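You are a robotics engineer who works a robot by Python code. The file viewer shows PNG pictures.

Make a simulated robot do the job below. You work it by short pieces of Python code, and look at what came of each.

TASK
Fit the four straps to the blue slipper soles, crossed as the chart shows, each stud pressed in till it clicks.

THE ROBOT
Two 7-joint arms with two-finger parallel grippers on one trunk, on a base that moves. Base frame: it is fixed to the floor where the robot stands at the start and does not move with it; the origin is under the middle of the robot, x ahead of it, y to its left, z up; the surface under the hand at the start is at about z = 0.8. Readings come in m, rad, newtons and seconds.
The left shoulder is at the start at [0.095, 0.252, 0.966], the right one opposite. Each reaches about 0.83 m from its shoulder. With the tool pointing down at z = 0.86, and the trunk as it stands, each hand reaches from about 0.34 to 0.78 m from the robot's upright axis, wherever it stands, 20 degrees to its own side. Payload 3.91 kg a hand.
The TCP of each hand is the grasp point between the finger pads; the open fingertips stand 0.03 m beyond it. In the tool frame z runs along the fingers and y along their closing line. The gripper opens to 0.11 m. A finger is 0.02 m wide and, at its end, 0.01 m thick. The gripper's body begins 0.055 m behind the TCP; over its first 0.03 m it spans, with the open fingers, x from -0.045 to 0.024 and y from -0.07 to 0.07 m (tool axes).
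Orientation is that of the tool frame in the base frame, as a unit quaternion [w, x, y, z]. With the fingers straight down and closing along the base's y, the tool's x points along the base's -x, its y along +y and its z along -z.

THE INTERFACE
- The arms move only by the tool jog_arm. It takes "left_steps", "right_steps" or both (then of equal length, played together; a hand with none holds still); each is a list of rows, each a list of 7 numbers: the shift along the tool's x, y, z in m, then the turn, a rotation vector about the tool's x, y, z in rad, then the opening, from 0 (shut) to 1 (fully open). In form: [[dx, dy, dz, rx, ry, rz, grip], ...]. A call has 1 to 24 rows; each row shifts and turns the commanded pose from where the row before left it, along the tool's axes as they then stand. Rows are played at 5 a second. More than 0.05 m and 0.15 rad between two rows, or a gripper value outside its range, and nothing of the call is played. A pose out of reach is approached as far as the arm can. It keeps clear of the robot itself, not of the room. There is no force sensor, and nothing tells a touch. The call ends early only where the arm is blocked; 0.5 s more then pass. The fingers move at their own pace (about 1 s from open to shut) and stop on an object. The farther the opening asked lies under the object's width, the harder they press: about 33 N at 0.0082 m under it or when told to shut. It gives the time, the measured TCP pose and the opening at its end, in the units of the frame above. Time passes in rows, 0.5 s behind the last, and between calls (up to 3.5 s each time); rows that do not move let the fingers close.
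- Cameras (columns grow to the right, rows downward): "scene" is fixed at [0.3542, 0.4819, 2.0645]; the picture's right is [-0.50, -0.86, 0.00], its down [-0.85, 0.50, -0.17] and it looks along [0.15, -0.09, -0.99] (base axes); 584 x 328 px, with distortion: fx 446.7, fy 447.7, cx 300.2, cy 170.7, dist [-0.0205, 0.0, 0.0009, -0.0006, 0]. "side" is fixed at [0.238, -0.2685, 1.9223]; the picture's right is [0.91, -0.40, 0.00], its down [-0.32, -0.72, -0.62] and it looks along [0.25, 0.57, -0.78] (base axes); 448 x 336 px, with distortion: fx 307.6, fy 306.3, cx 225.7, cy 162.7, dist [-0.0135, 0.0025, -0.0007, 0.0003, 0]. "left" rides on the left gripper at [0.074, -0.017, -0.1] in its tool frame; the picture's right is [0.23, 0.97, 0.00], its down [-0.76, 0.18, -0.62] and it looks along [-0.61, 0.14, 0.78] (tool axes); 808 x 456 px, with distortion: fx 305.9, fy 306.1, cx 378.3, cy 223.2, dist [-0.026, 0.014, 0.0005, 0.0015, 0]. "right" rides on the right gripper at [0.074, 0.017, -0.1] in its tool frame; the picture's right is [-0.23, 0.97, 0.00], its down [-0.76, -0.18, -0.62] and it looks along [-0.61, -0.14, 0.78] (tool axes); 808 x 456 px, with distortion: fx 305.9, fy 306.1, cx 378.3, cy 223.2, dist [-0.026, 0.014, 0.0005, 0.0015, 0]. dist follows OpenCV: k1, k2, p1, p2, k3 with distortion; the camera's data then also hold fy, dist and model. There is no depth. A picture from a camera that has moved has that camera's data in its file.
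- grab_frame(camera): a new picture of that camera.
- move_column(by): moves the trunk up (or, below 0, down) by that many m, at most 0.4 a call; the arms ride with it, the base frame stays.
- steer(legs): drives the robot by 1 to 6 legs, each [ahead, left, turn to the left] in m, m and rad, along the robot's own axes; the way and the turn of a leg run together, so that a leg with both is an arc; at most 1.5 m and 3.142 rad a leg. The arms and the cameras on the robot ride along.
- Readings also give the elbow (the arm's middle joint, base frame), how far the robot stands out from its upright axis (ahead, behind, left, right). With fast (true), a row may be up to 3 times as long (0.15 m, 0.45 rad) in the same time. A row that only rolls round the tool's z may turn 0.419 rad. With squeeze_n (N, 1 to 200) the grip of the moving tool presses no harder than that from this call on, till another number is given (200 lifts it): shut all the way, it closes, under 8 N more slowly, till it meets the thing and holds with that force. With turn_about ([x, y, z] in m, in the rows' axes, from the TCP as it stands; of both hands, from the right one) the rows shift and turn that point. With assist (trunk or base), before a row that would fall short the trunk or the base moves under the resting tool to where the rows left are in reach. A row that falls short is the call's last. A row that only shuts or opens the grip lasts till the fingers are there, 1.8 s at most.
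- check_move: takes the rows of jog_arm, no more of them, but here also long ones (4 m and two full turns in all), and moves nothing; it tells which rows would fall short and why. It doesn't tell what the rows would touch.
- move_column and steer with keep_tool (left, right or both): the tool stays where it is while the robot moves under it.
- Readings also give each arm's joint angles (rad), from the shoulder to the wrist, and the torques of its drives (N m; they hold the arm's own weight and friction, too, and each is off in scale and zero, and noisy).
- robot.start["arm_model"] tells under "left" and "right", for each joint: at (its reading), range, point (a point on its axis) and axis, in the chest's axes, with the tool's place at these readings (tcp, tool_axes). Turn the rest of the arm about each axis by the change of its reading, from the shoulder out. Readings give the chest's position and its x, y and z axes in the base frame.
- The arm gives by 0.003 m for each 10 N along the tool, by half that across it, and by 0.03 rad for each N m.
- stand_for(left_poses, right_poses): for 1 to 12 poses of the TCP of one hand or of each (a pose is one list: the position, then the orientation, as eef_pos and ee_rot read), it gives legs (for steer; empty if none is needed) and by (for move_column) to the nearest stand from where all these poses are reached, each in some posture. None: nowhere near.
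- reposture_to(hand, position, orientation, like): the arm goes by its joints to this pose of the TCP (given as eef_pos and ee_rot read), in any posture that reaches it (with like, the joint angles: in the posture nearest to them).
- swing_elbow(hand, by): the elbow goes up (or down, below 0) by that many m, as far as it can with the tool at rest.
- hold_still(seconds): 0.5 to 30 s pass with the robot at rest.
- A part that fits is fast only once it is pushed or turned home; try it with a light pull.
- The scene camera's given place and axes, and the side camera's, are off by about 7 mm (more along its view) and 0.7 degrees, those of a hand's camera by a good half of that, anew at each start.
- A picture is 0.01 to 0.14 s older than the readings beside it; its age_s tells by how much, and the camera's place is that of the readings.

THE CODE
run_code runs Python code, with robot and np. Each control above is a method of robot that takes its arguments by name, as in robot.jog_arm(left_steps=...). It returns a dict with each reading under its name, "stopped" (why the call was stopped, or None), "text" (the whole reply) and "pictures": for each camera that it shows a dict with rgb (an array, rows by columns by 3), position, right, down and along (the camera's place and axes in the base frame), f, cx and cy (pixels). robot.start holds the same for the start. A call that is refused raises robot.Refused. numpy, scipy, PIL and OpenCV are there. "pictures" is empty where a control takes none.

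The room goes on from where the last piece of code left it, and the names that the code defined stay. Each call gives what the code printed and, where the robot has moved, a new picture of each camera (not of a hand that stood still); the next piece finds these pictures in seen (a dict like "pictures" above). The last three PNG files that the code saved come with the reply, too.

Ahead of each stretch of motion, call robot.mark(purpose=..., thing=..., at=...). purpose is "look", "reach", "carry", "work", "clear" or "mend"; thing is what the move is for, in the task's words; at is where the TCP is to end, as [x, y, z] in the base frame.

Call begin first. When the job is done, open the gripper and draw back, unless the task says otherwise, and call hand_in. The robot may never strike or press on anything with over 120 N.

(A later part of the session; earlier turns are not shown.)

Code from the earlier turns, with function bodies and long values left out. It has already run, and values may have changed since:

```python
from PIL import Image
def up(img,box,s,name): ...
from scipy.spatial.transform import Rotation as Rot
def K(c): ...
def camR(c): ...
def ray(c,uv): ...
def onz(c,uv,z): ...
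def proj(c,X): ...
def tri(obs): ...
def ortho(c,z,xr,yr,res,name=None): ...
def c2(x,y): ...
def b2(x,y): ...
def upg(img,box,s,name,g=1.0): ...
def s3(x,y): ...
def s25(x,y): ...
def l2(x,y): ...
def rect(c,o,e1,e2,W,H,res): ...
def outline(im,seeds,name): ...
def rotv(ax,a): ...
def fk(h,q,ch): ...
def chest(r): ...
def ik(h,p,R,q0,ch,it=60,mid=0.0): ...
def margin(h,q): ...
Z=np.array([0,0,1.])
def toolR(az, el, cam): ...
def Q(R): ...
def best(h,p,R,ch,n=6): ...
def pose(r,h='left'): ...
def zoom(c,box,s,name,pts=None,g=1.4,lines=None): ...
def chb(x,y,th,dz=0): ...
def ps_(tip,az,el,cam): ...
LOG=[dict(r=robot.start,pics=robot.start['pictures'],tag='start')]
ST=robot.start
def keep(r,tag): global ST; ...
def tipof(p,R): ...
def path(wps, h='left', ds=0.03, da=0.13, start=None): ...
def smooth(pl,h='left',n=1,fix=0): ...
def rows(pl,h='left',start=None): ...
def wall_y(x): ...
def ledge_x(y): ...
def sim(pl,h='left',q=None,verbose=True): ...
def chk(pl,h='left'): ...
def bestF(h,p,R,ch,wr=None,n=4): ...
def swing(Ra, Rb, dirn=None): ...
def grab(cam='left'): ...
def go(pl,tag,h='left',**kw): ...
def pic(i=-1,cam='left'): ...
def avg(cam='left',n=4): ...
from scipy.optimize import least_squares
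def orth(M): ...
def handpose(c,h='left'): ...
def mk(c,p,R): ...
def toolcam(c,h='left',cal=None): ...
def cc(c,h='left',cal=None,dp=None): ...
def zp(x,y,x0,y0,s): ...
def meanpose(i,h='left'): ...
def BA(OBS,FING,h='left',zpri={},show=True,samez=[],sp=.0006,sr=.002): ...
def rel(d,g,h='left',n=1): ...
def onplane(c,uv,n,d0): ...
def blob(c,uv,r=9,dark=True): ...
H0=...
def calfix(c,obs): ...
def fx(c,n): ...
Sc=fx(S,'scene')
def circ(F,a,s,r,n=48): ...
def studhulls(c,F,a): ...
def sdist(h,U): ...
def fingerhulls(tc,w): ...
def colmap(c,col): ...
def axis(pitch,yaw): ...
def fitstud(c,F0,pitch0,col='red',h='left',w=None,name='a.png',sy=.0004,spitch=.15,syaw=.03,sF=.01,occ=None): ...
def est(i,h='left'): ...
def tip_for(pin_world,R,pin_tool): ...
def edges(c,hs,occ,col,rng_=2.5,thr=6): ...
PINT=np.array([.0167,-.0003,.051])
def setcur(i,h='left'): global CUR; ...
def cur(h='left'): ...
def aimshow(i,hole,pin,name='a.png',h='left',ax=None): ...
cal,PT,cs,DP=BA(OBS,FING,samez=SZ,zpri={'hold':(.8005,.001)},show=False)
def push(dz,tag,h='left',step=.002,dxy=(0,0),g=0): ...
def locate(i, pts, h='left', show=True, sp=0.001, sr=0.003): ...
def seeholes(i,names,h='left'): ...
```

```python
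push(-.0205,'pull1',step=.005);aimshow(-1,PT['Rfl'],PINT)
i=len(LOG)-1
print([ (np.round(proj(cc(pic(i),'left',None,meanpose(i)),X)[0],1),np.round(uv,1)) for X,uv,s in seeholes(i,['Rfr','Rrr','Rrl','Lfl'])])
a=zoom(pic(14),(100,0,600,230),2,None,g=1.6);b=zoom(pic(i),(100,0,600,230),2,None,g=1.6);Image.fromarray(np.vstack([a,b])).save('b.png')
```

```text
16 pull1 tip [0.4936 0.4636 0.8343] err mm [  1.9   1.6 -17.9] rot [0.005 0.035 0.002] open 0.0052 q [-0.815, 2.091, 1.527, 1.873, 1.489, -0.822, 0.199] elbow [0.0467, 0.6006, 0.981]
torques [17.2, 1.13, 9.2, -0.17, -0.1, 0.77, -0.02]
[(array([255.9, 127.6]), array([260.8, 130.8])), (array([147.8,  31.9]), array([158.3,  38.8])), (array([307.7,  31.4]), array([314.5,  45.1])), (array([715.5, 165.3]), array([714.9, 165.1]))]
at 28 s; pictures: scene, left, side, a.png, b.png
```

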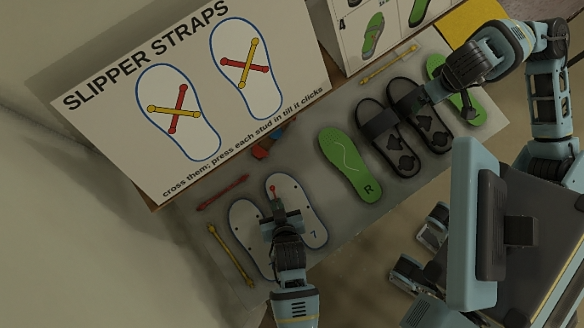

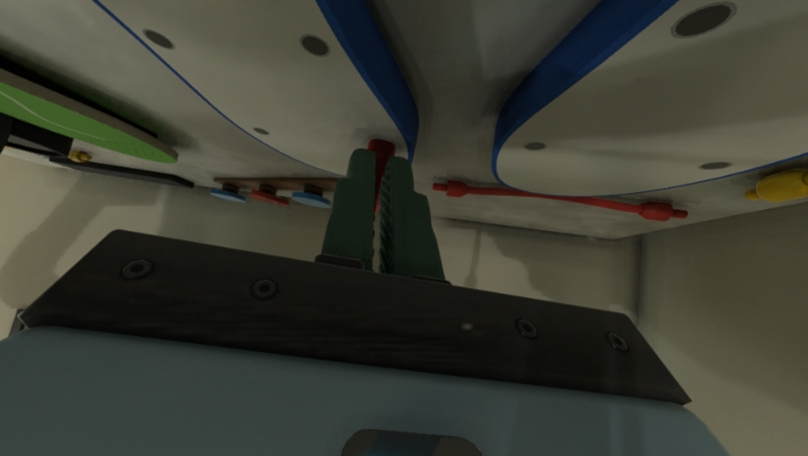

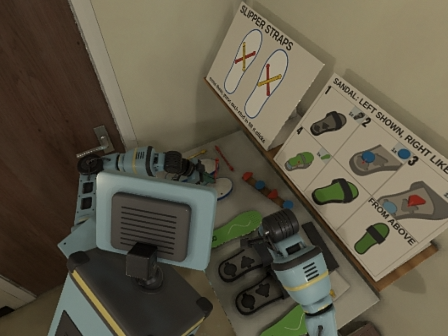

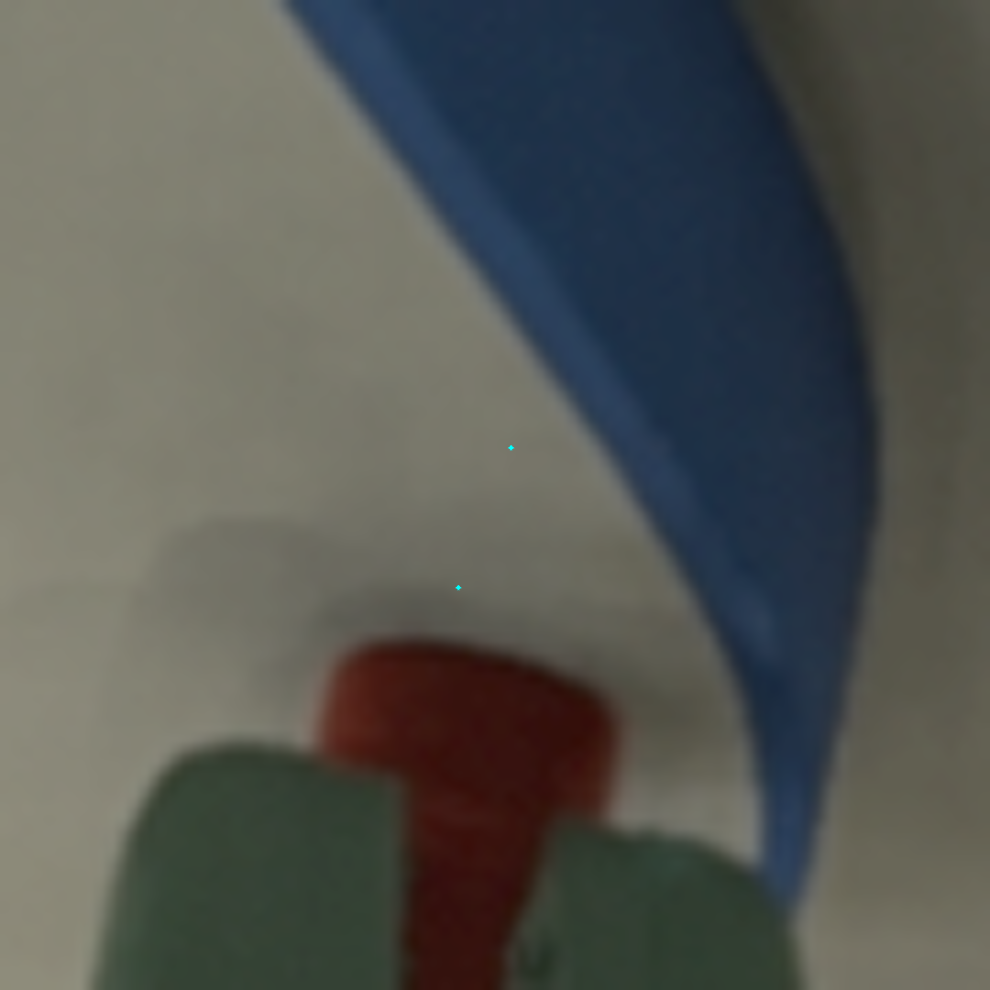

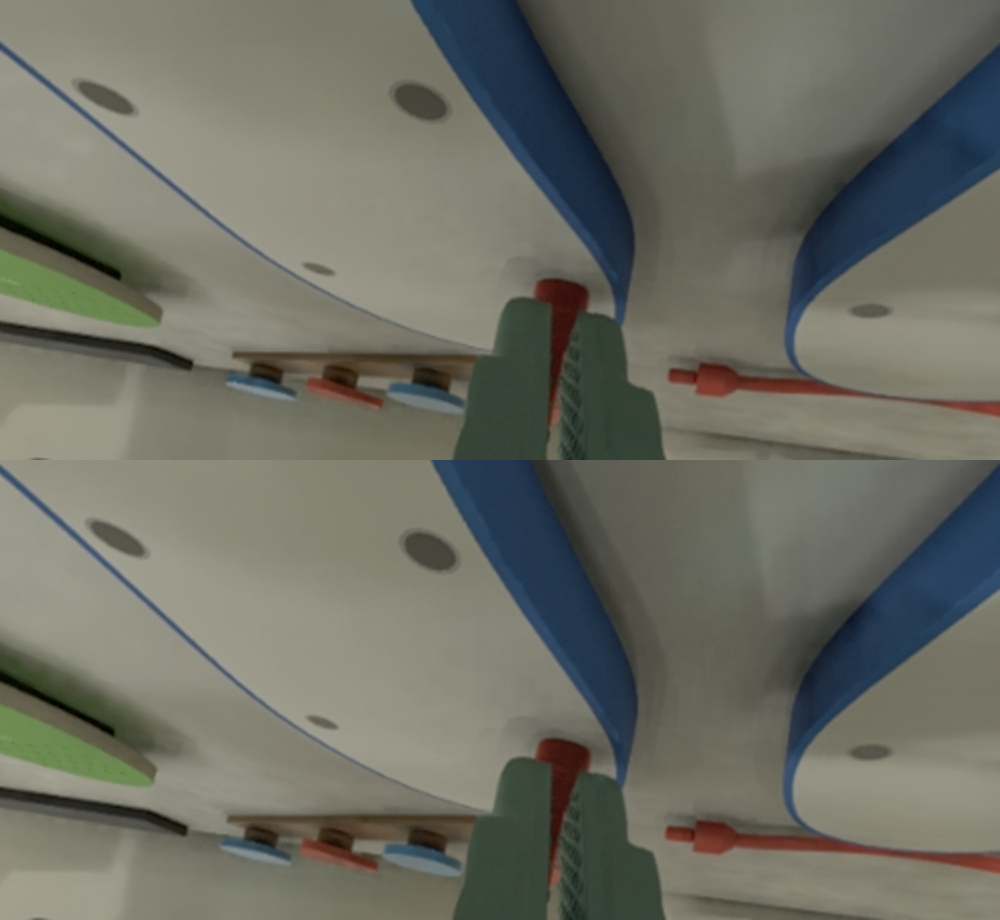

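```python
def hd(a): a=np.radians(a);return np.array([np.cos(a),np.sin(a),0])
def bendR(w): return Rot.from_rotvec(np.cross(Z,w)).as_matrix()   # w = turning angle * direction (horizontal)
def arc(w,Lf):
    th=np.linalg.norm(w);d=w/max(th,1e-9);return d*Lf*(1-np.cos(th))/max(th,1e-9)+Z*Lf*np.sinc(th/np.pi)
def bendpath(A,Bh,Rf,tf,pin_t,a_t,azB,alpha,n=18,hover=.006,Lf=.116,rest=.037,lift=0.0):
    a0=Rf@a_t;w0=np.arccos(a0[2])*np.r_[a0[:2],0]/np.linalg.norm(a0[:2]);R0=bendR(w0).T@Rf
    d=(Bh-A)*[1,1,0];d/=np.linalg.norm(d);w1=np.radians(180-alpha)*d
    el=np.degrees(np.arcsin(a_t[2]));Rend=bendR(-np.radians(alpha)*d)@toolR(azB,el,'down')
    M=R0.T@bendR(w1).T@Rend;tw=Rot.from_matrix(M).as_rotvec()
    pinp=lambda w:A+Z*.017+arc(w,Lf)+rest*(bendR(w)@Z)
    o0=(tf-.03*Rf[:,2]+Rf@pin_t)-pinp(w0);o1=Bh+Z*hover-pinp(w1);out=[]
    for s in np.linspace(0,1,n+1)[1:]:
        w=w0+(w1-w0)*s;R=bendR(w)@R0@Rot.from_rotvec(tw*s).as_matrix()
        out.append((tip_for(pinp(w)+o0*(1-s)+o1*s+Z*lift*np.sin(np.pi*s**2),R,pin_t),R,0))
    print('twist deg %.0f'%np.degrees(tw@a_t),'offsets',o0,o1)
    return out
A=PT['Rfl'];t,R=cur()
for azp,azB in [(138,138),(150,135),(165,130)]:
    Rf=toolR(azp,0,'up');h=hd(azp+180);f,roll=swing(R,Rf,-1)
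    Bc=A+Z*.151
    p1=path([(t-.03*R[:,2]+[0,0,.005],f(.1,.03),.2),(Bc-.035*h-Z*.04,f(.6,.5),.15),(Bc-.025*h,Rf,.095)],da=.14)
    q=sim(p1)
    tf=A+Z*(.017+.107)+h*.055;p2=path([(tf,Rf,.095)],start=p1[-1][:2]);q=sim(p2,q=q)
    p3=bendpath(A,PT['Rrr'],Rf,tf,PINT,axis(np.radians(45),0),azB,20,n=20);q=sim(p3,q=q)
    print(max(np.linalg.norm(r_[3:6]) for r_ in rows(p3,start=(tf,Rf))))
```

```text
n 24 err 0.0092 margin 0.02 ledge 0.235 wall 0.071 bodyz 0.880 camz 0.884 q [-1.13  1.97  1.9   1.63  2.84 -0.72  1.83] elbow [0.01 0.6  0.94]
n 3 err 0.0080 margin 0.02 ledge 0.229 wall 0.078 bodyz 0.897 camz 1.016 q [-1.13  2.15  1.83  1.6   2.84 -0.57  1.77] elbow [0.07 0.59 0.93]
twist deg 3 offsets [ 0.0051 -0.0042 -0.0069] [0.0007 0.0008 0.0096]
n 20 err 0.0266 margin 0.02 ledge 0.200 wall 0.084 bodyz 0.846 camz 0.891 q [-0.82  2.1   1.53  1.72  2.3  -1.04 -0.5 ] elbow [0.05 0.6  0.98]
0.14191132282169452
n 25 err 0.0023 margin 0.02 ledge 0.236 wall 0.069 bodyz 0.878 camz 0.884 q [-1.13  1.87  1.85  1.86  2.84 -0.37  1.84] elbow [-0.02  0.6   0.95]
n 3 err 0.0012 margin 0.02 ledge 0.250 wall 0.073 bodyz 0.897 camz 1.016 q [-1.13  2.09  1.79  1.75  2.84 -0.26  1.77] elbow [0.05 0.6  0.93]
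twist deg -6 offsets [ 0.0058 -0.003  -0.0069] [0.0007 0.0008 0.0096]
n 20 err 0.0487 margin 0.02 ledge 0.201 wall 0.083 bodyz 0.836 camz 0.888 q [-0.84  2.11  1.54  1.69  2.33 -1.07 -0.57] elbow [0.06 0.6  0.98]
0.14844661837358075
n 25 err 0.0000 margin 0.37 ledge 0.237 wall 0.070 bodyz 0.876 camz 0.884 q [-0.48  1.84  1.08  2.09  2.3   0.14  2.49] elbow [-0.04  0.6   1.  ]
n 3 err 0.0000 margin 0.45 ledge 0.265 wall 0.073 bodyz 0.897 camz 1.016 q [-0.64  2.1   1.16  1.9   2.25  0.26  2.55] elbow [0.05 0.6  1.  ]
twist deg -16 offsets [ 0.0064 -0.0014 -0.0069] [0.0007 0.0008 0.0096]
n 20 err 0.0013 margin 0.02 ledge 0.201 wall 0.079 bodyz 0.823 camz 0.884 q [-0.29  2.3   0.71  1.63 -0.18  0.95  2.03] elbow [0.08 0.57 1.08]
0.156931676591618
at 28 s; pictures: none, as the robot has not moved
```

```python
def forkplan(A,Bh,azp,elp,azB,alpha,dirn,Lf=.123,t=None,R=None,a_t=None,pin_t=None,n=20):
    if t is None: t,R=cur()
    Rf=toolR(azp,elp,'up');h=hd(azp+180);f,roll=swing(R,Rf,dirn);Bc=A+Z*(Lf+.028)
    p1=path([(t-.03*R[:,2]+[0,0,.005],f(.1,.03),.2),(Bc-.035*h-Z*.04,f(.6,.5),.15),(Bc-.025*h,Rf,.095)],da=.14,start=(t,R))
    psi=45+elp;k=np.interp(psi,[0,26.4,44.8,56.5,64.2],[0,.302,.493,.603,.670]);v=np.interp(psi,[0,26.4,44.8,56.5,64.2],[1,.944,.839,.746,.671])
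    tf=A+Z*(.017+v*(Lf+.004))+h*k*(Lf+.004);p2=path([(tf,Rf,.095)],start=p1[-1][:2])
    p3=bendpath(A,Bh,Rf,tf,PINT,axis(np.radians(45),0),azB,alpha,n=n,Lf=Lf-.007)
    Ri=toolR(azB,45,'down');p4=[(tip_for(Bh-Z*.012,Ri,PINT),Ri,0)]
    return p1,p2,p3,p4
def coarse(ps,ks): return [x for p,k in zip(ps,ks) for x in p[::-1][::k][::-1]]
for azp,elp,azB in [(138,0,138),(138,10,138),(150,0,138),(150,10,138),(160,10,138),(160,15,138),(125,10,151)]:
    ps=forkplan(PT['Rfl'],PT['Rrr'],azp,elp,azB,20,-1);print(azp,elp,azB,[len(x) for x in ps]);chk(coarse(ps,[3,5,2,1]))
```

```text
twist deg 3 offsets [ 0.0109 -0.0094 -0.0075] [0.0007 0.0008 0.0096]
138 0 138 [24, 4, 20, 1]
left hand would fall short: row 8, 10, 11, 12, 13, 14 (row 8: joint 1, 5 at its end (1 is at the shoulder); short by 0.001 m and 0.07 rad; another posture of the arm reaches the last pose; with assist the robot looks for a place from which the rows are in reach)
twist deg 3 offsets [ 0.0125 -0.0108 -0.0112] [0.0007 0.0008 0.0096]
138 10 138 [24, 4, 20, 1]
every row is in reach
twist deg -9 offsets [ 0.0126 -0.007  -0.0075] [0.0007 0.0008 0.0096]
150 0 138 [25, 4, 20, 1]
left hand would fall short: row 11, 12, 13, 14, 15, 16, 17, 18, 19 (row 11: joint 1, 5 at its end (1 is at the shoulder); short by 0.014 m and 0.227 rad; another posture of the arm reaches the last pose; with assist the robot looks for a place from which the rows are in reach)
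twist deg -9 offsets [ 0.0145 -0.008  -0.0112] [0.0007 0.0008 0.0096]
150 10 138 [24, 4, 20, 1]
left hand would fall short: row 11, 12, 13, 14, 15 (row 11: joint 1, 5 at its end (1 is at the shoulder); short by 0.008 m and 0.14 rad; another posture of the arm reaches the last pose; with assist the robot looks for a place from which the rows are in reach)
twist deg -19 offsets [ 0.0156 -0.0054 -0.0112] [0.0007 0.0008 0.0096]
160 10 138 [25, 4, 20, 1]
left hand would fall short: row 12, 13, 14, 15, 16, 17, 18 (row 12: joint 1, 5 at its end (1 is at the shoulder); short by 0.013 m and 0.227 rad; another posture of the arm reaches the last pose; with assist the robot looks for a place from which the rows are in reach)
twist deg -19 offsets [ 0.0167 -0.0057 -0.0133] [0.0007 0.0008 0.0096]
160 15 138 [25, 4, 20, 1]
left hand would fall short: row 12, 13, 14, 15, 16, 17, 18 (row 12: joint 1, 5 at its end (1 is at the shoulder); short by 0.006 m and 0.105 rad; another posture of the arm reaches the last pose; with assist the robot looks for a place from which the rows are in reach)
twist deg 3 offsets [ 0.0097 -0.0134 -0.0112] [0.0007 0.0008 0.0096]
125 10 151 [23, 4, 20, 1]
every row is in reach
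at 28 s; pictures: scene, side
```

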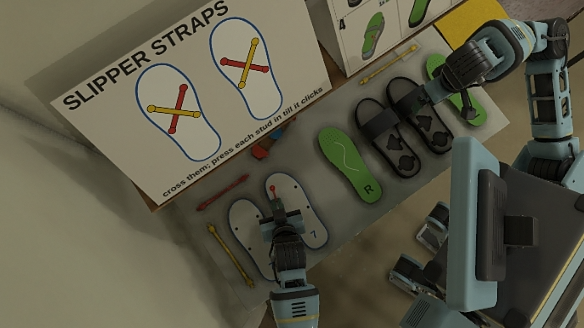

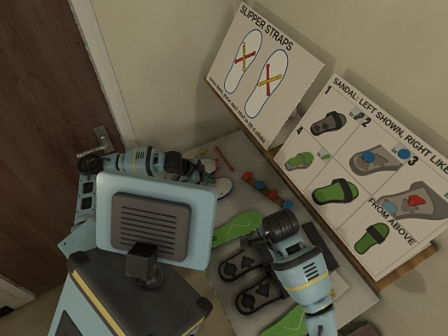

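```python
t,R=cur()
robot.mark(purpose='clear',thing='red strap, first stud seated',at=list(t-.06*R[:,2]))
pl=[(t+[0,0,-.0035],R,0),(t+[0,0,-.0035],R,.22)]
Rf=toolR(135,10,'up');f,roll=swing(R,Rf,-1);print(roll)
pl+=path([(t-.028*R[:,2]+[0,0,.004],f(.1,.02),.22,.015)],start=(pl[-1][0],R))
pl=[(a,b,(g if i<2 else .22)) for i,(a,b,g) in enumerate(pl)]
sim(pl);go(pl,'rel1')
sc=avg('scene',6);zoom(sc,(240,140,340,220),10,'b.png',g=1.6)
zoom(pic(),(280,40,480,290),4,'a.png',g=1.7)
```

```text
-2.8828773136431405
n 5 err 0.0000 margin 0.36 ledge 0.230 wall 0.077 bodyz 0.875 camz 0.872 q [-0.69  2.01  1.42  1.9   1.66 -0.75  0.14] elbow [0.02 0.6  1.  ]
17 rel1 tip [0.4718 0.4687 0.8596] err mm [-3.3  0.4  0.3] rot [-0.002  0.    -0.001] open 0.0239 q [-0.796, 2.007, 1.555, 1.904, 1.625, -0.803, 0.14] elbow [0.0204, 0.6003, 0.9837]
at 29 s; pictures: scene, left, side, b.png, a.png
```

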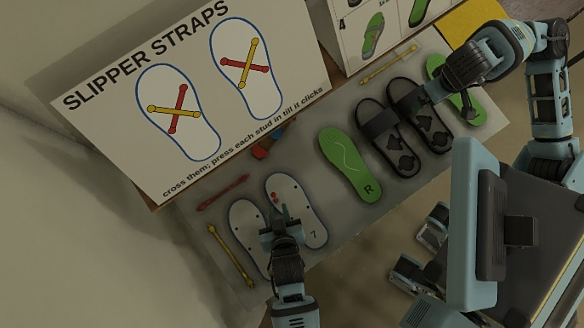

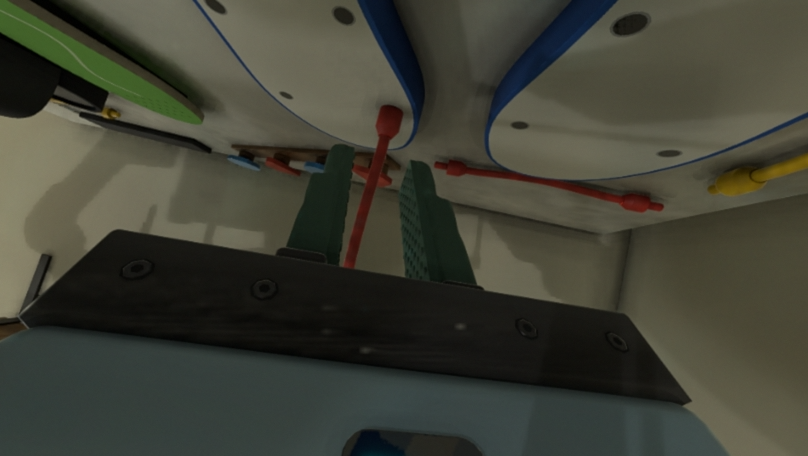

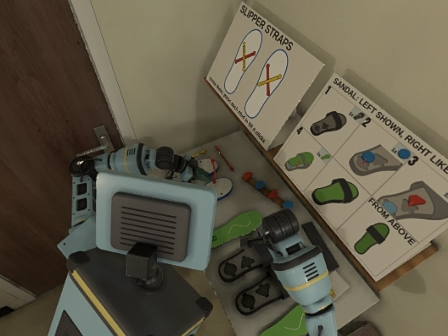

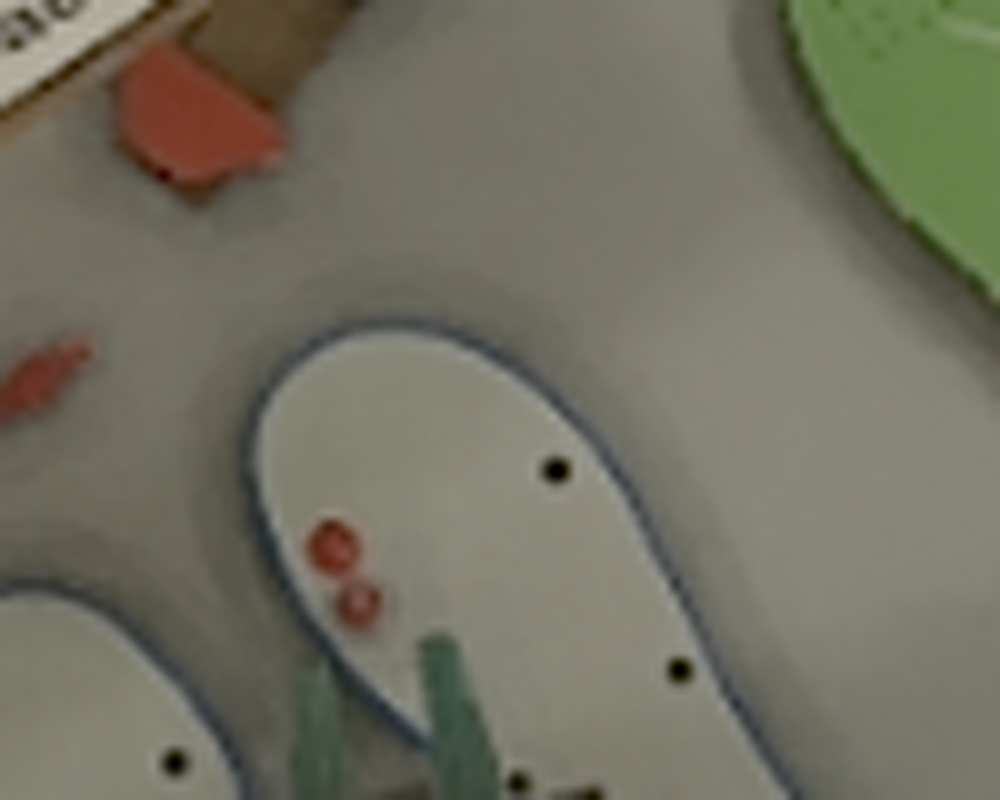

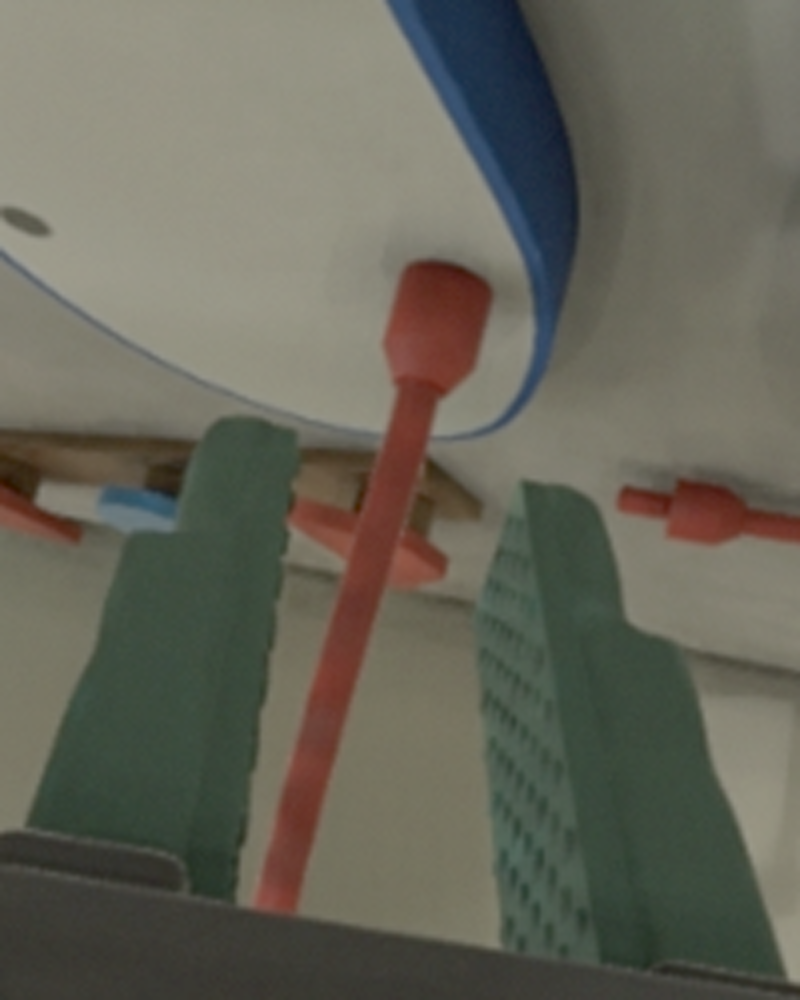

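```python
PT0={k:PT[k].copy() for k in H0}
for k in PT0: PT0[k][2]=.818
def soleup(side,obs,show=True,sp=.01):
    ks=[k for k in PT0 if k[0]==side];c0=np.mean([PT0[k] for k in ks],0)
    tr=lambda x,k:c0+rotv(Z,x[2])@(PT0[k]-c0)+[x[0],x[1],0]
    x0=SOLE[side]
    f=lambda x:np.r_[(x-x0)/[sp,sp,sp*10],np.concatenate([(proj(c,tr(x,k))[0]-uv)/s for c,k,uv,s in obs])]
    s=least_squares(f,x0,x_scale=[1e-3,1e-3,1e-2],loss='soft_l1',f_scale=2);SOLE[side]=s.x
    for k in ks: PT[k]=tr(s.x,k)
    if show: print('sole',side,s.x,np.round(s.fun[3:],1))
SOLE={'L':np.zeros(3),'R':np.zeros(3)}
def sceneobs(img,names):
    c=fx(img,'scene');return [(c,k,blob(img,proj(c,PT[k])[0],4),.2) for k in names]
soleup('R',sceneobs(sc,['Rfr','Rrr']))
soleup('L',sceneobs(sc,['Lfr','Lfl','Lrl']))
print(PT['Rfl'],onz(Sc,zp(334,547,240,140,10),.972),onz(Sc,zp(359,605,240,140,10),.828))
print('r1 near tip',onz(cs[0],c2(103,374),.807),'near face',onz(cs[0],c2(107,417),.807))
t,R=cur();A=PT['Rfl'];h=hd(315);Bc=A+Z*.150;f,roll=swing(R,Rf,-1)
robot.mark(purpose='reach',thing='free stud of the red strap on the right sole',at=list(Bc-.03*Rf[:,2]))
pl=smooth(path([(Bc-.036*h-Z*.04,f(.6,.5),.15),(Bc-.022*h+Z*.003,Rf,.095)],da=.14),n=1);sim(pl);chk(pl)
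```

```text
sole R [0.0023 0.0022 0.0026] [ 0.2  0.4 -0.2 -0.3]
sole L [-0.0002 -0.0003 -0.0022] [ 0.1 -0.5  0.   0.  -0.1  0.5]
[0.4968 0.4635 0.818 ] [0.4954 0.4632 0.972 ] [0.4965 0.463  0.828 ]
r1 near tip [0.4252 0.3318 0.807 ] near face [0.4374 0.3327 0.807 ]
n 22 err 0.0000 margin 0.04 ledge 0.219 wall 0.072 bodyz 0.886 camz 0.903 q [-0.87  2.01  1.64  1.54  2.82 -0.84  1.88] elbow [0.02 0.6  0.98]
every row is in reach
at 29 s; pictures: scene, side
```

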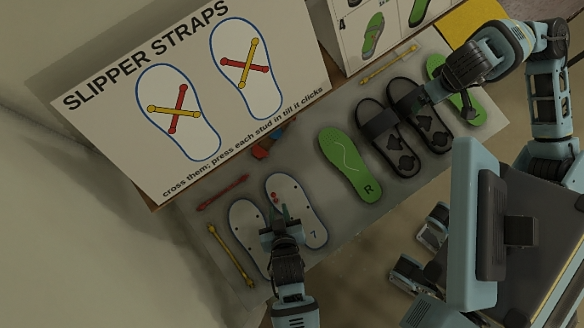

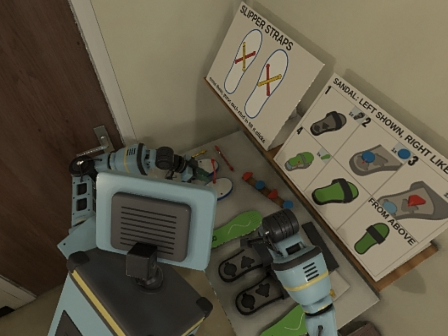

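```python
Bc=A+Z*.147
pl=smooth(path([(Bc-.036*h-Z*.04,f(.6,.5),.15),(Bc-.020*h+Z*.001,Rf,.095)],da=.14),n=1)
go(pl,'prefork1');LOG[-1]['pics']['left']=avg(n=4)
c=cc(pic(),'left',None,meanpose(len(LOG)-1))
zoom(pic(),(320,100,450,230),8,'a.png',g=1.7,pts=proj(c,[A+Z*z for z in(.136,.141,.153,.165)]))
zoom(avg('scene',6),(240,140,340,220),10,'b.png',g=1.6)
```

```text
18 prefork1 tip [0.4829 0.4759 0.9641] err mm [ 0.2 -1.7 -1.9] rot [-0.003  0.002 -0.006] open 0.0105 q [-0.799, 2.012, 1.545, 1.546, 2.878, -0.824, 1.841] elbow [0.025, 0.5989, 0.976]
at 34 s; pictures: scene, left, side, a.png, b.png
```

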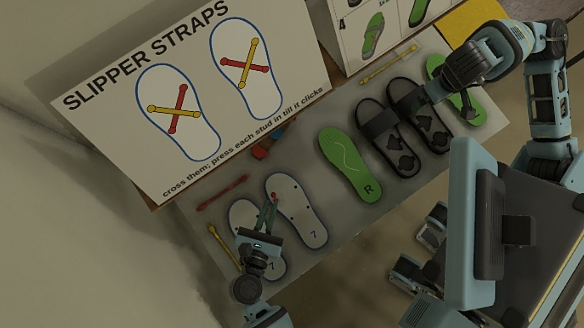

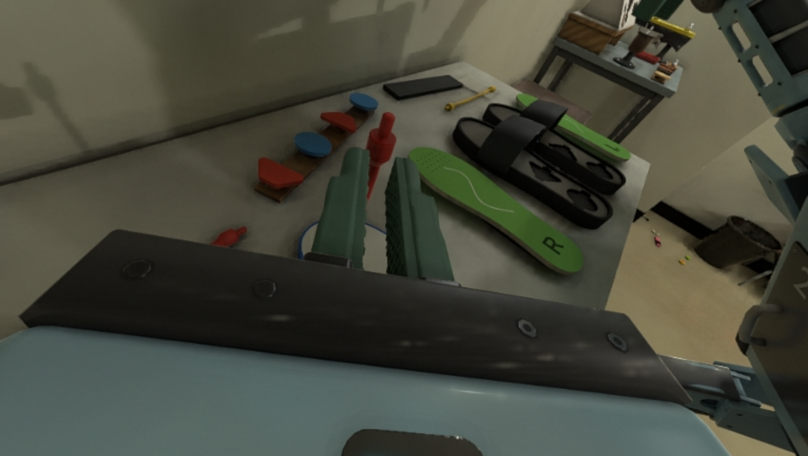

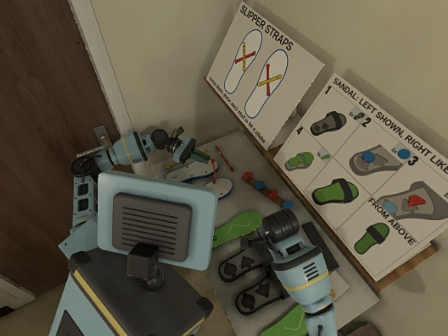

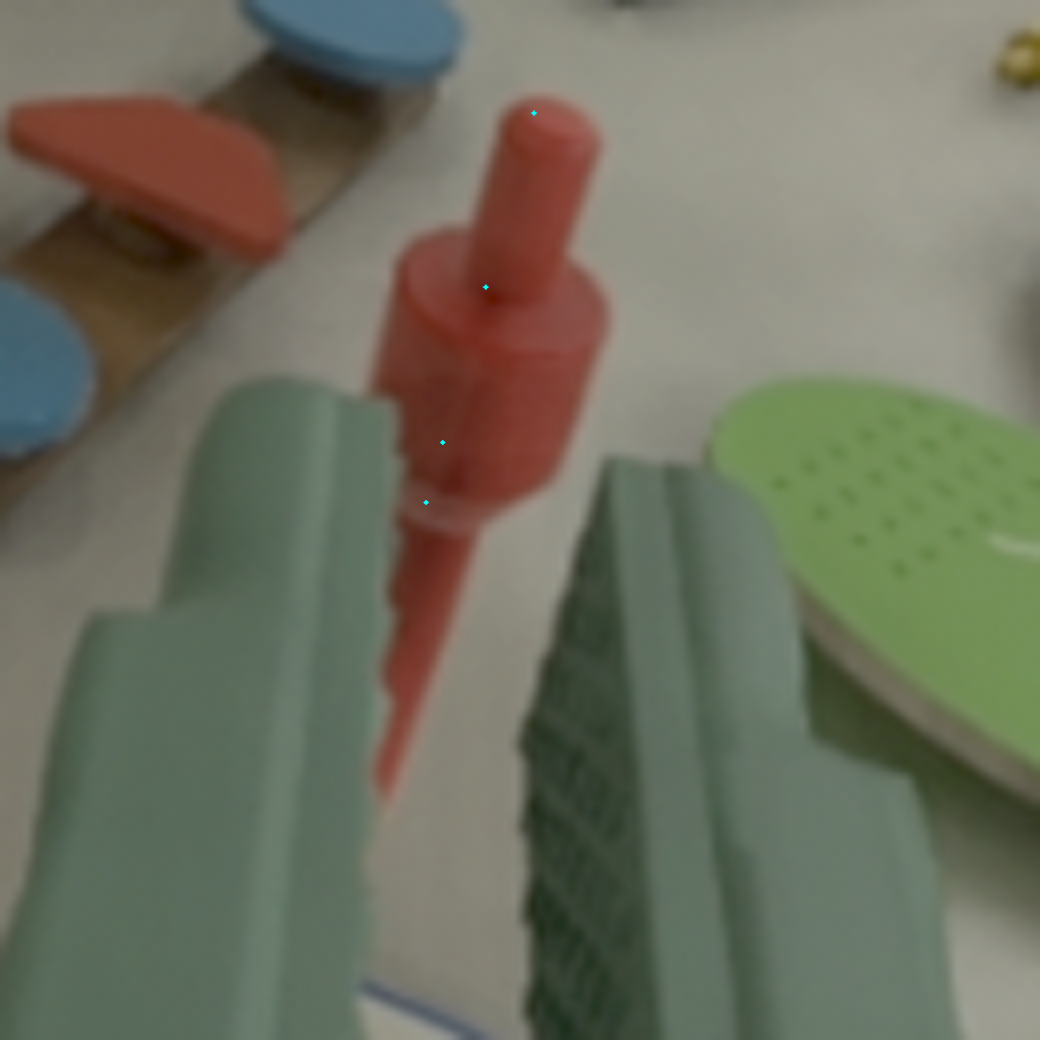

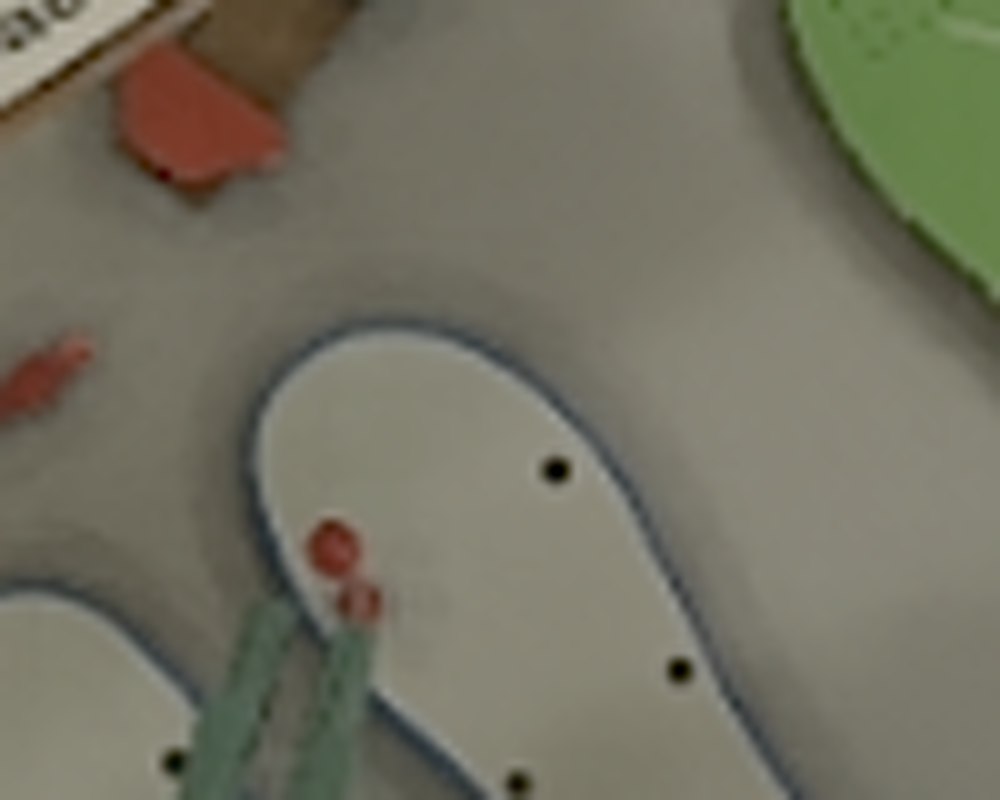

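```python
from scipy.optimize import minimize,brentq
def rod(Lf,G,th0=0,P=0,pel=0,N=16,x0=None):
    # planar rod from the cone's end; angles from vertical; G = weight scale (per m of strap / EI); P/EI end push at the rim, pel below horizontal
    ds=Lf/N;ms=.066
    def geo(x):
        th=x[:N];pts=np.vstack([[0,0],np.cumsum(ds*np.c_[np.sin(th),np.cos(th)],0)]);e=np.array([np.sin(x[N]),np.cos(x[N])]);return pts,e
    def E(x):
        pts,e=geo(x);d=np.diff(np.r_[th0,x]);w=np.ones(N+1);w[[0,-1]]=2
        rim=pts[-1]+.005*e
        return (.5*(w*d**2).sum()/ds+G*(ds*(pts[1:,1]+pts[:-1,1]).sum()/2+ms*(pts[-1,1]+.013*e[1]))-P*(rim[0]*np.cos(pel)-rim[1]*np.sin(pel)))*Lf
    x=minimize(E,np.linspace(th0,th0+.5,N+1) if x0 is None else x0,method='BFGS').x;pts,e=geo(x);return pts,e,x
def ch_(G):
    pts,e,_=rod(.113,G,np.radians(46));b=pts[-1]+.011*e+.006*np.array([.72,.69]);return np.degrees(np.arctan2(b[1],b[0]))-26
GG=brentq(ch_,100,3000,xtol=5);print('G',GG,'EI if 1100kg/m3',1100*9.81*np.pi*.0035**2/GG)
def forkcurve(Lf,elp,psi_end,n=6):
    out=[]
    for psi in np.linspace(0,psi_end,n+1)[1:]:
        g=lambda P:np.degrees(np.arctan2(*rod(Lf,GG,0,P,np.radians(elp))[1]))-psi
        P=brentq(g,-150,600,xtol=.5);pts,e,_=rod(Lf,GG,0,P,np.radians(elp));out.append((psi,P,*(pts[-1]+.005*e)))
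    return np.array(out)
FC=forkcurve(.119,10,54);print(FC)
i=len(LOG)-1;t,R=cur();p=t-.03*R[:,2];tc=toolcam(pic())
n_=R.T@h;d0=n_@(R.T@(A-p))
for uv in[(552,127),(507,290)]:
    X=onplane(tc,zp(*uv,320,100,8),n_,d0);print(X,p+R@X-A)
Bface=p+R@X
```

```text
G 673.7712574107966 EI if 1100kg/m3 0.0006163610318964265
[[ 9.     11.2361  0.0129  0.1232]
 [18.     22.7116  0.0255  0.1208]
 [27.     35.1351  0.0377  0.1168]
 [36.     49.7797  0.0496  0.1113]
 [45.     67.5849  0.0606  0.1043]
 [54.     90.5304  0.0708  0.0959]]
[0.0216 0.0001 0.0457] [-0.0009 -0.0009  0.1644]
[0.0105 0.0002 0.0476] [-0.001  -0.001   0.1531]
at 34 s; pictures: none, as the robot has not moved
```

```python
def forkpath(A,Rf,FC,elp,g=.095,xr1=.001,lat=0):
    h=Rf[:,2]*[1,1,0];h/=np.linalg.norm(h);out=[]
    for psi,P,x,z in np.vstack([[0,0,0,FC[0,3]+.0008],FC]):
        b=np.radians(90+elp-psi);xr=np.interp(psi,[0,FC[-1,0]],[-.004,xr1])
        rim=np.array([xr,0,.030+.0046*np.sin(b)]);out.append((tip_for(A+h*x+Z*(.017+z),Rf,rim)+lat*Rf[:,1],Rf,g))
    return out
Af=A+[-.001,-.001,0]
fp=forkpath(Af,Rf,FC,10);print(np.array([x[0] for x in fp]),cur()[0]);sim(fp);chk(fp)
go(fp[:5],'fork1a');LOG[-1]['pics']['left']=avg(n=4)
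def forkshow(xr,beta,name='a.png',h='left'):
    tc=toolcam(pic(-1,h),h);a=axis(np.radians(beta),0);rim=np.array([xr,0,.030+.0046*np.sin(np.radians(beta))]);F=rim+.012*a
    zoom(pic(-1,h),(325,95,445,215),8,name,g=1.8,lines=[np.vstack([q,q[:1]]) for q in studhulls(tc,F,a)]+[proj(tc,circ(F,a,0,.007))])
forkshow(-.0007,64)
```

```text
[[0.4931 0.4651 0.9637]
 [0.5021 0.4562 0.9621]
 [0.5109 0.4473 0.9589]
 [0.5196 0.4387 0.9541]
 [0.528  0.4302 0.9477]
 [0.536  0.4222 0.9398]
 [0.5434 0.4148 0.9305]] [0.4824 0.4762 0.9638]
n 7 err 0.0000 margin 0.04 ledge 0.201 wall 0.079 bodyz 0.901 camz 1.026 q [-0.99  2.19  1.72  1.54  2.7  -0.67  1.93] elbow [0.08 0.59 0.95]
every row is in reach
19 fork1a tip [0.5282 0.4304 0.9496] err mm [0.1 0.2 2. ] rot [ 0.005 -0.002  0.003] open 0.0106 q [-0.846, 2.143, 1.546, 1.543, 2.855, -0.682, 1.84] elbow [0.0677, 0.5952, 0.977]
at 36 s; pictures: scene, left, side, a.png
```

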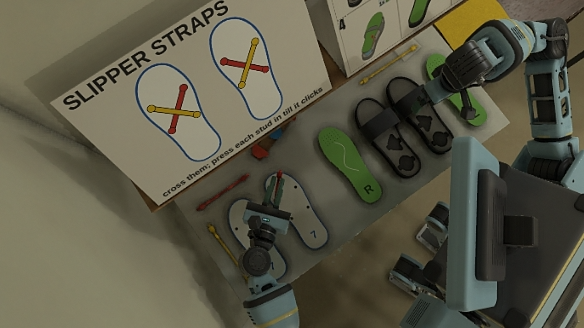

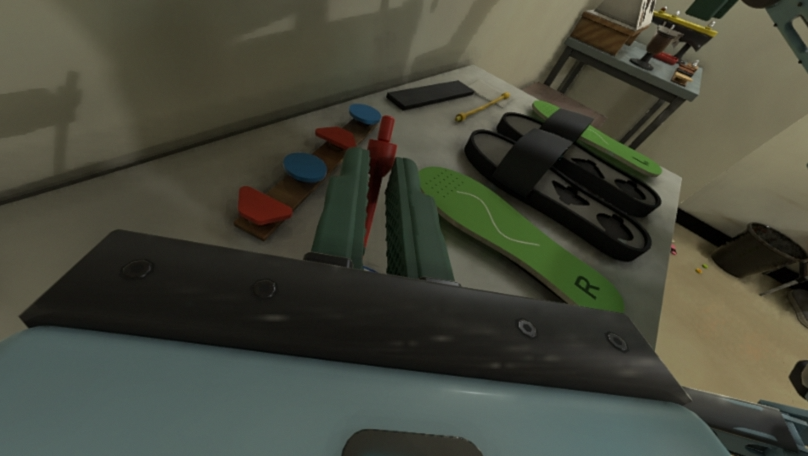

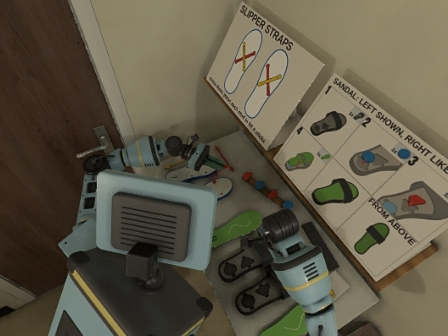

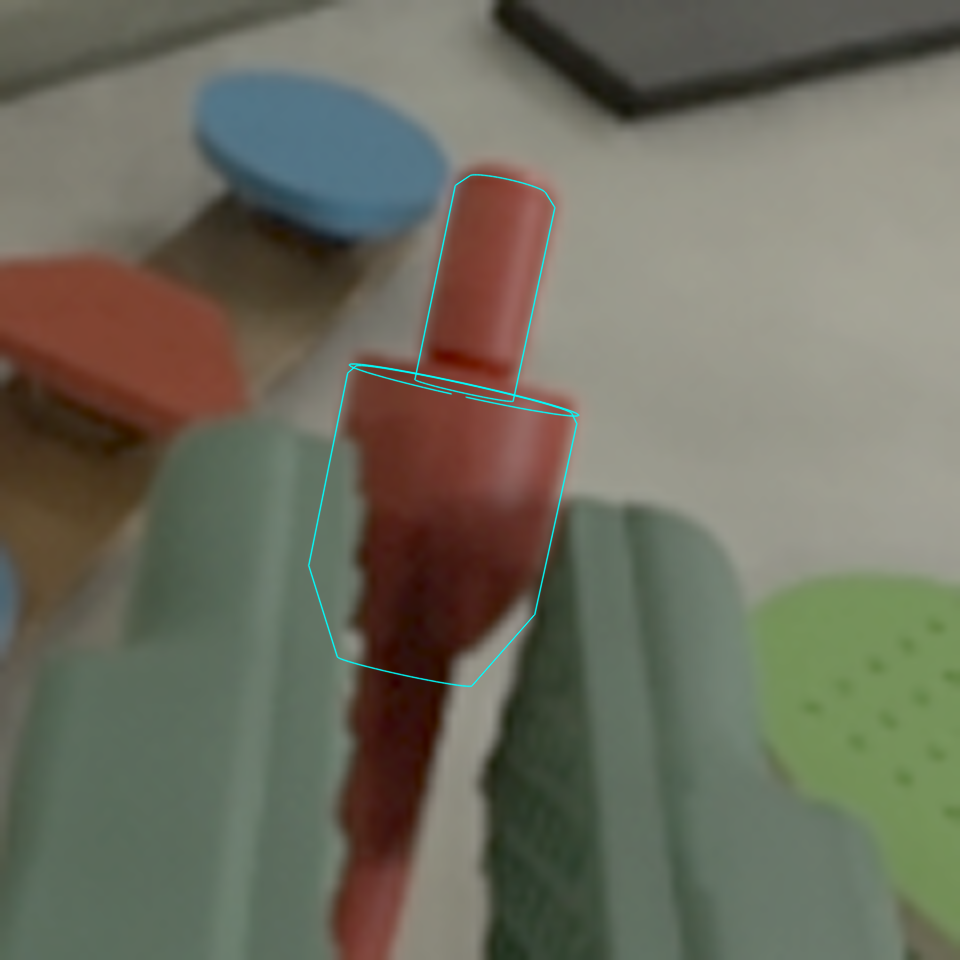

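```python
go([(t+[0,0,.001],R,g) for t,R,g in fp[5:]],'fork1b');LOG[-1]['pics']['left']=avg(n=4);forkshow(.001,46)
sc=avg('scene',6);zoom(sc,(250,140,330,210),12,'b.png',g=1.6)
```

```text
20 fork1b tip [0.5438 0.4142 0.9313] err mm [ 0.4 -0.6 -0.2] rot [ 0.002 -0.002  0.003] open 0.0106 q [-0.883, 2.189, 1.545, 1.534, 2.862, -0.635, 1.806] elbow [0.0845, 0.5894, 0.9665]
at 37 s; pictures: scene, left, side, a.png, b.png
```

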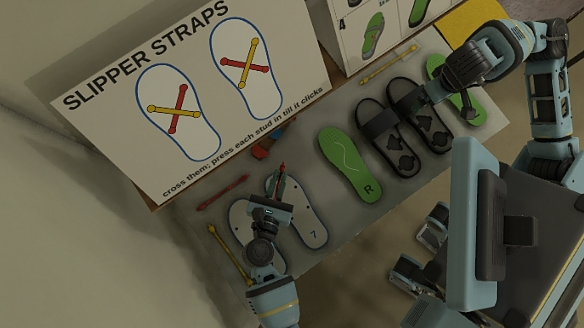

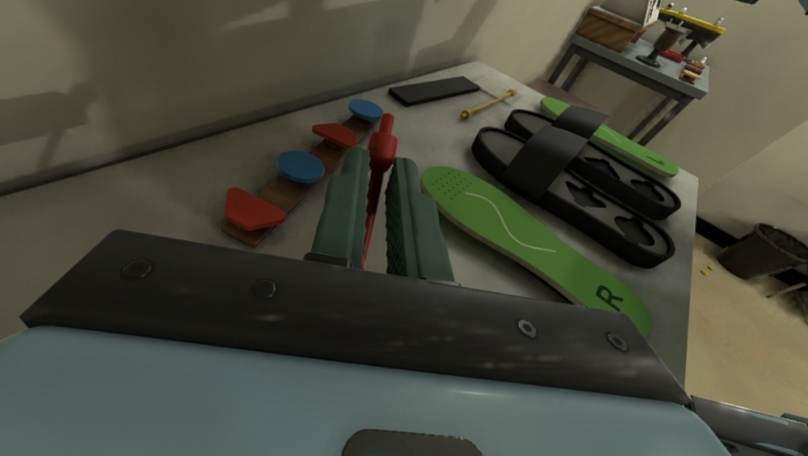

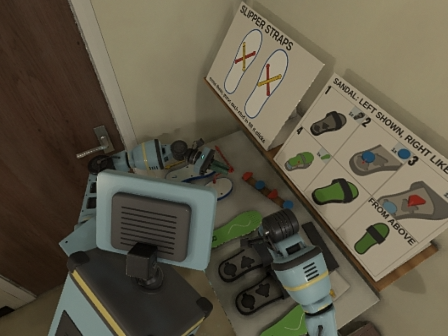

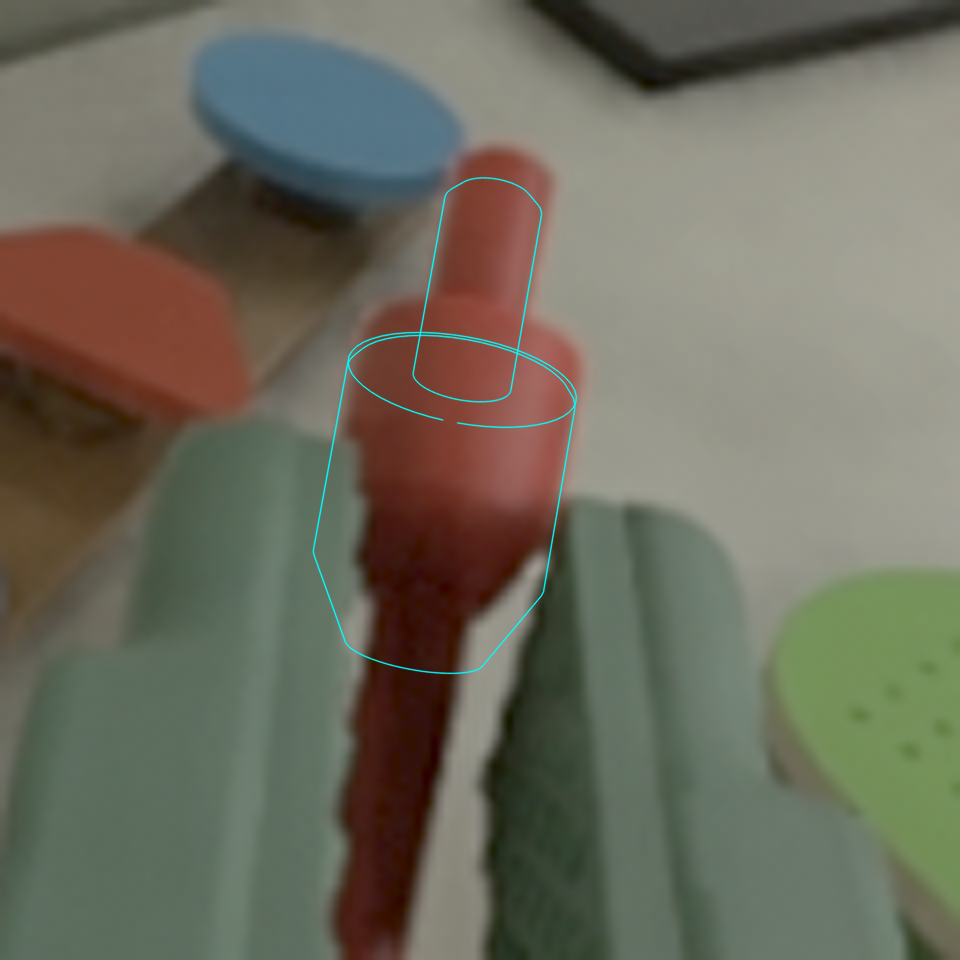

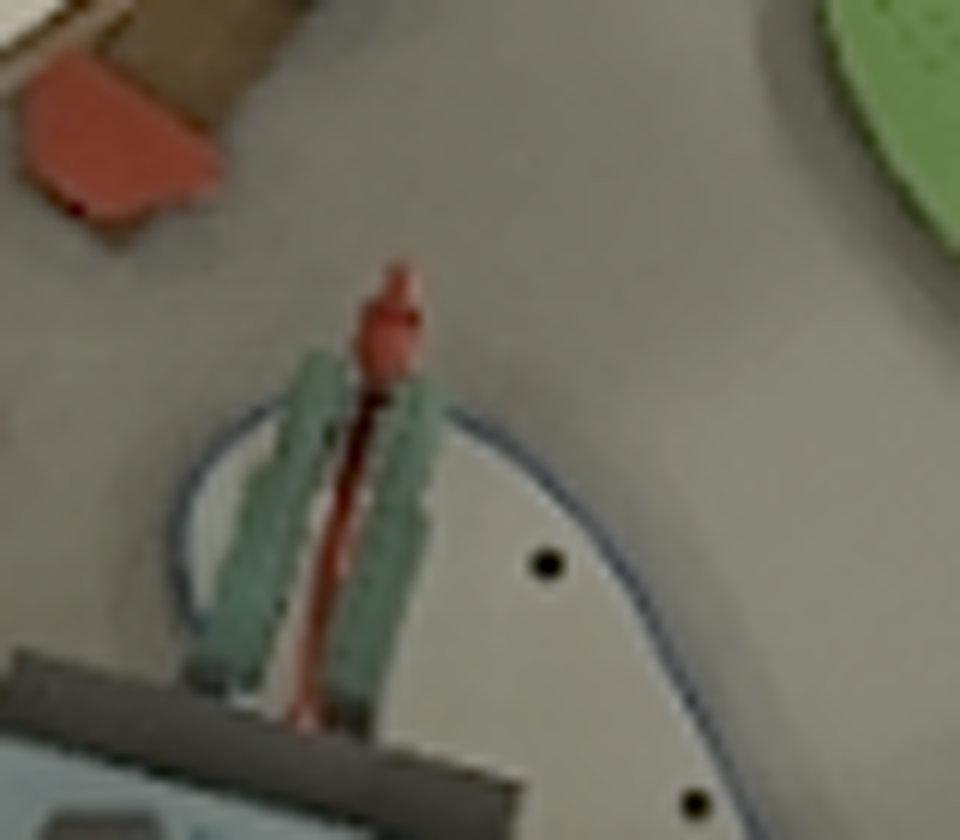

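```python
go(rel([0,0,0],0),'closeB1');LOG[-1]['pics']['left']=avg(n=6);forkshow(.003,45)
sc=avg('scene',8);zoom(sc,(265,150,305,190),24,'b.png',g=1.6)
```

```text
21 closeB1 tip [0.5437 0.414  0.9314] err mm [-0.2 -0.7 -0.3] rot [-0.003  0.003  0.002] open 0.0053 q [-0.883, 2.189, 1.545, 1.534, 2.864, -0.637, 1.81] elbow [0.0845, 0.5894, 0.9665]
at 38 s; pictures: scene, left, side, a.png, b.png
```

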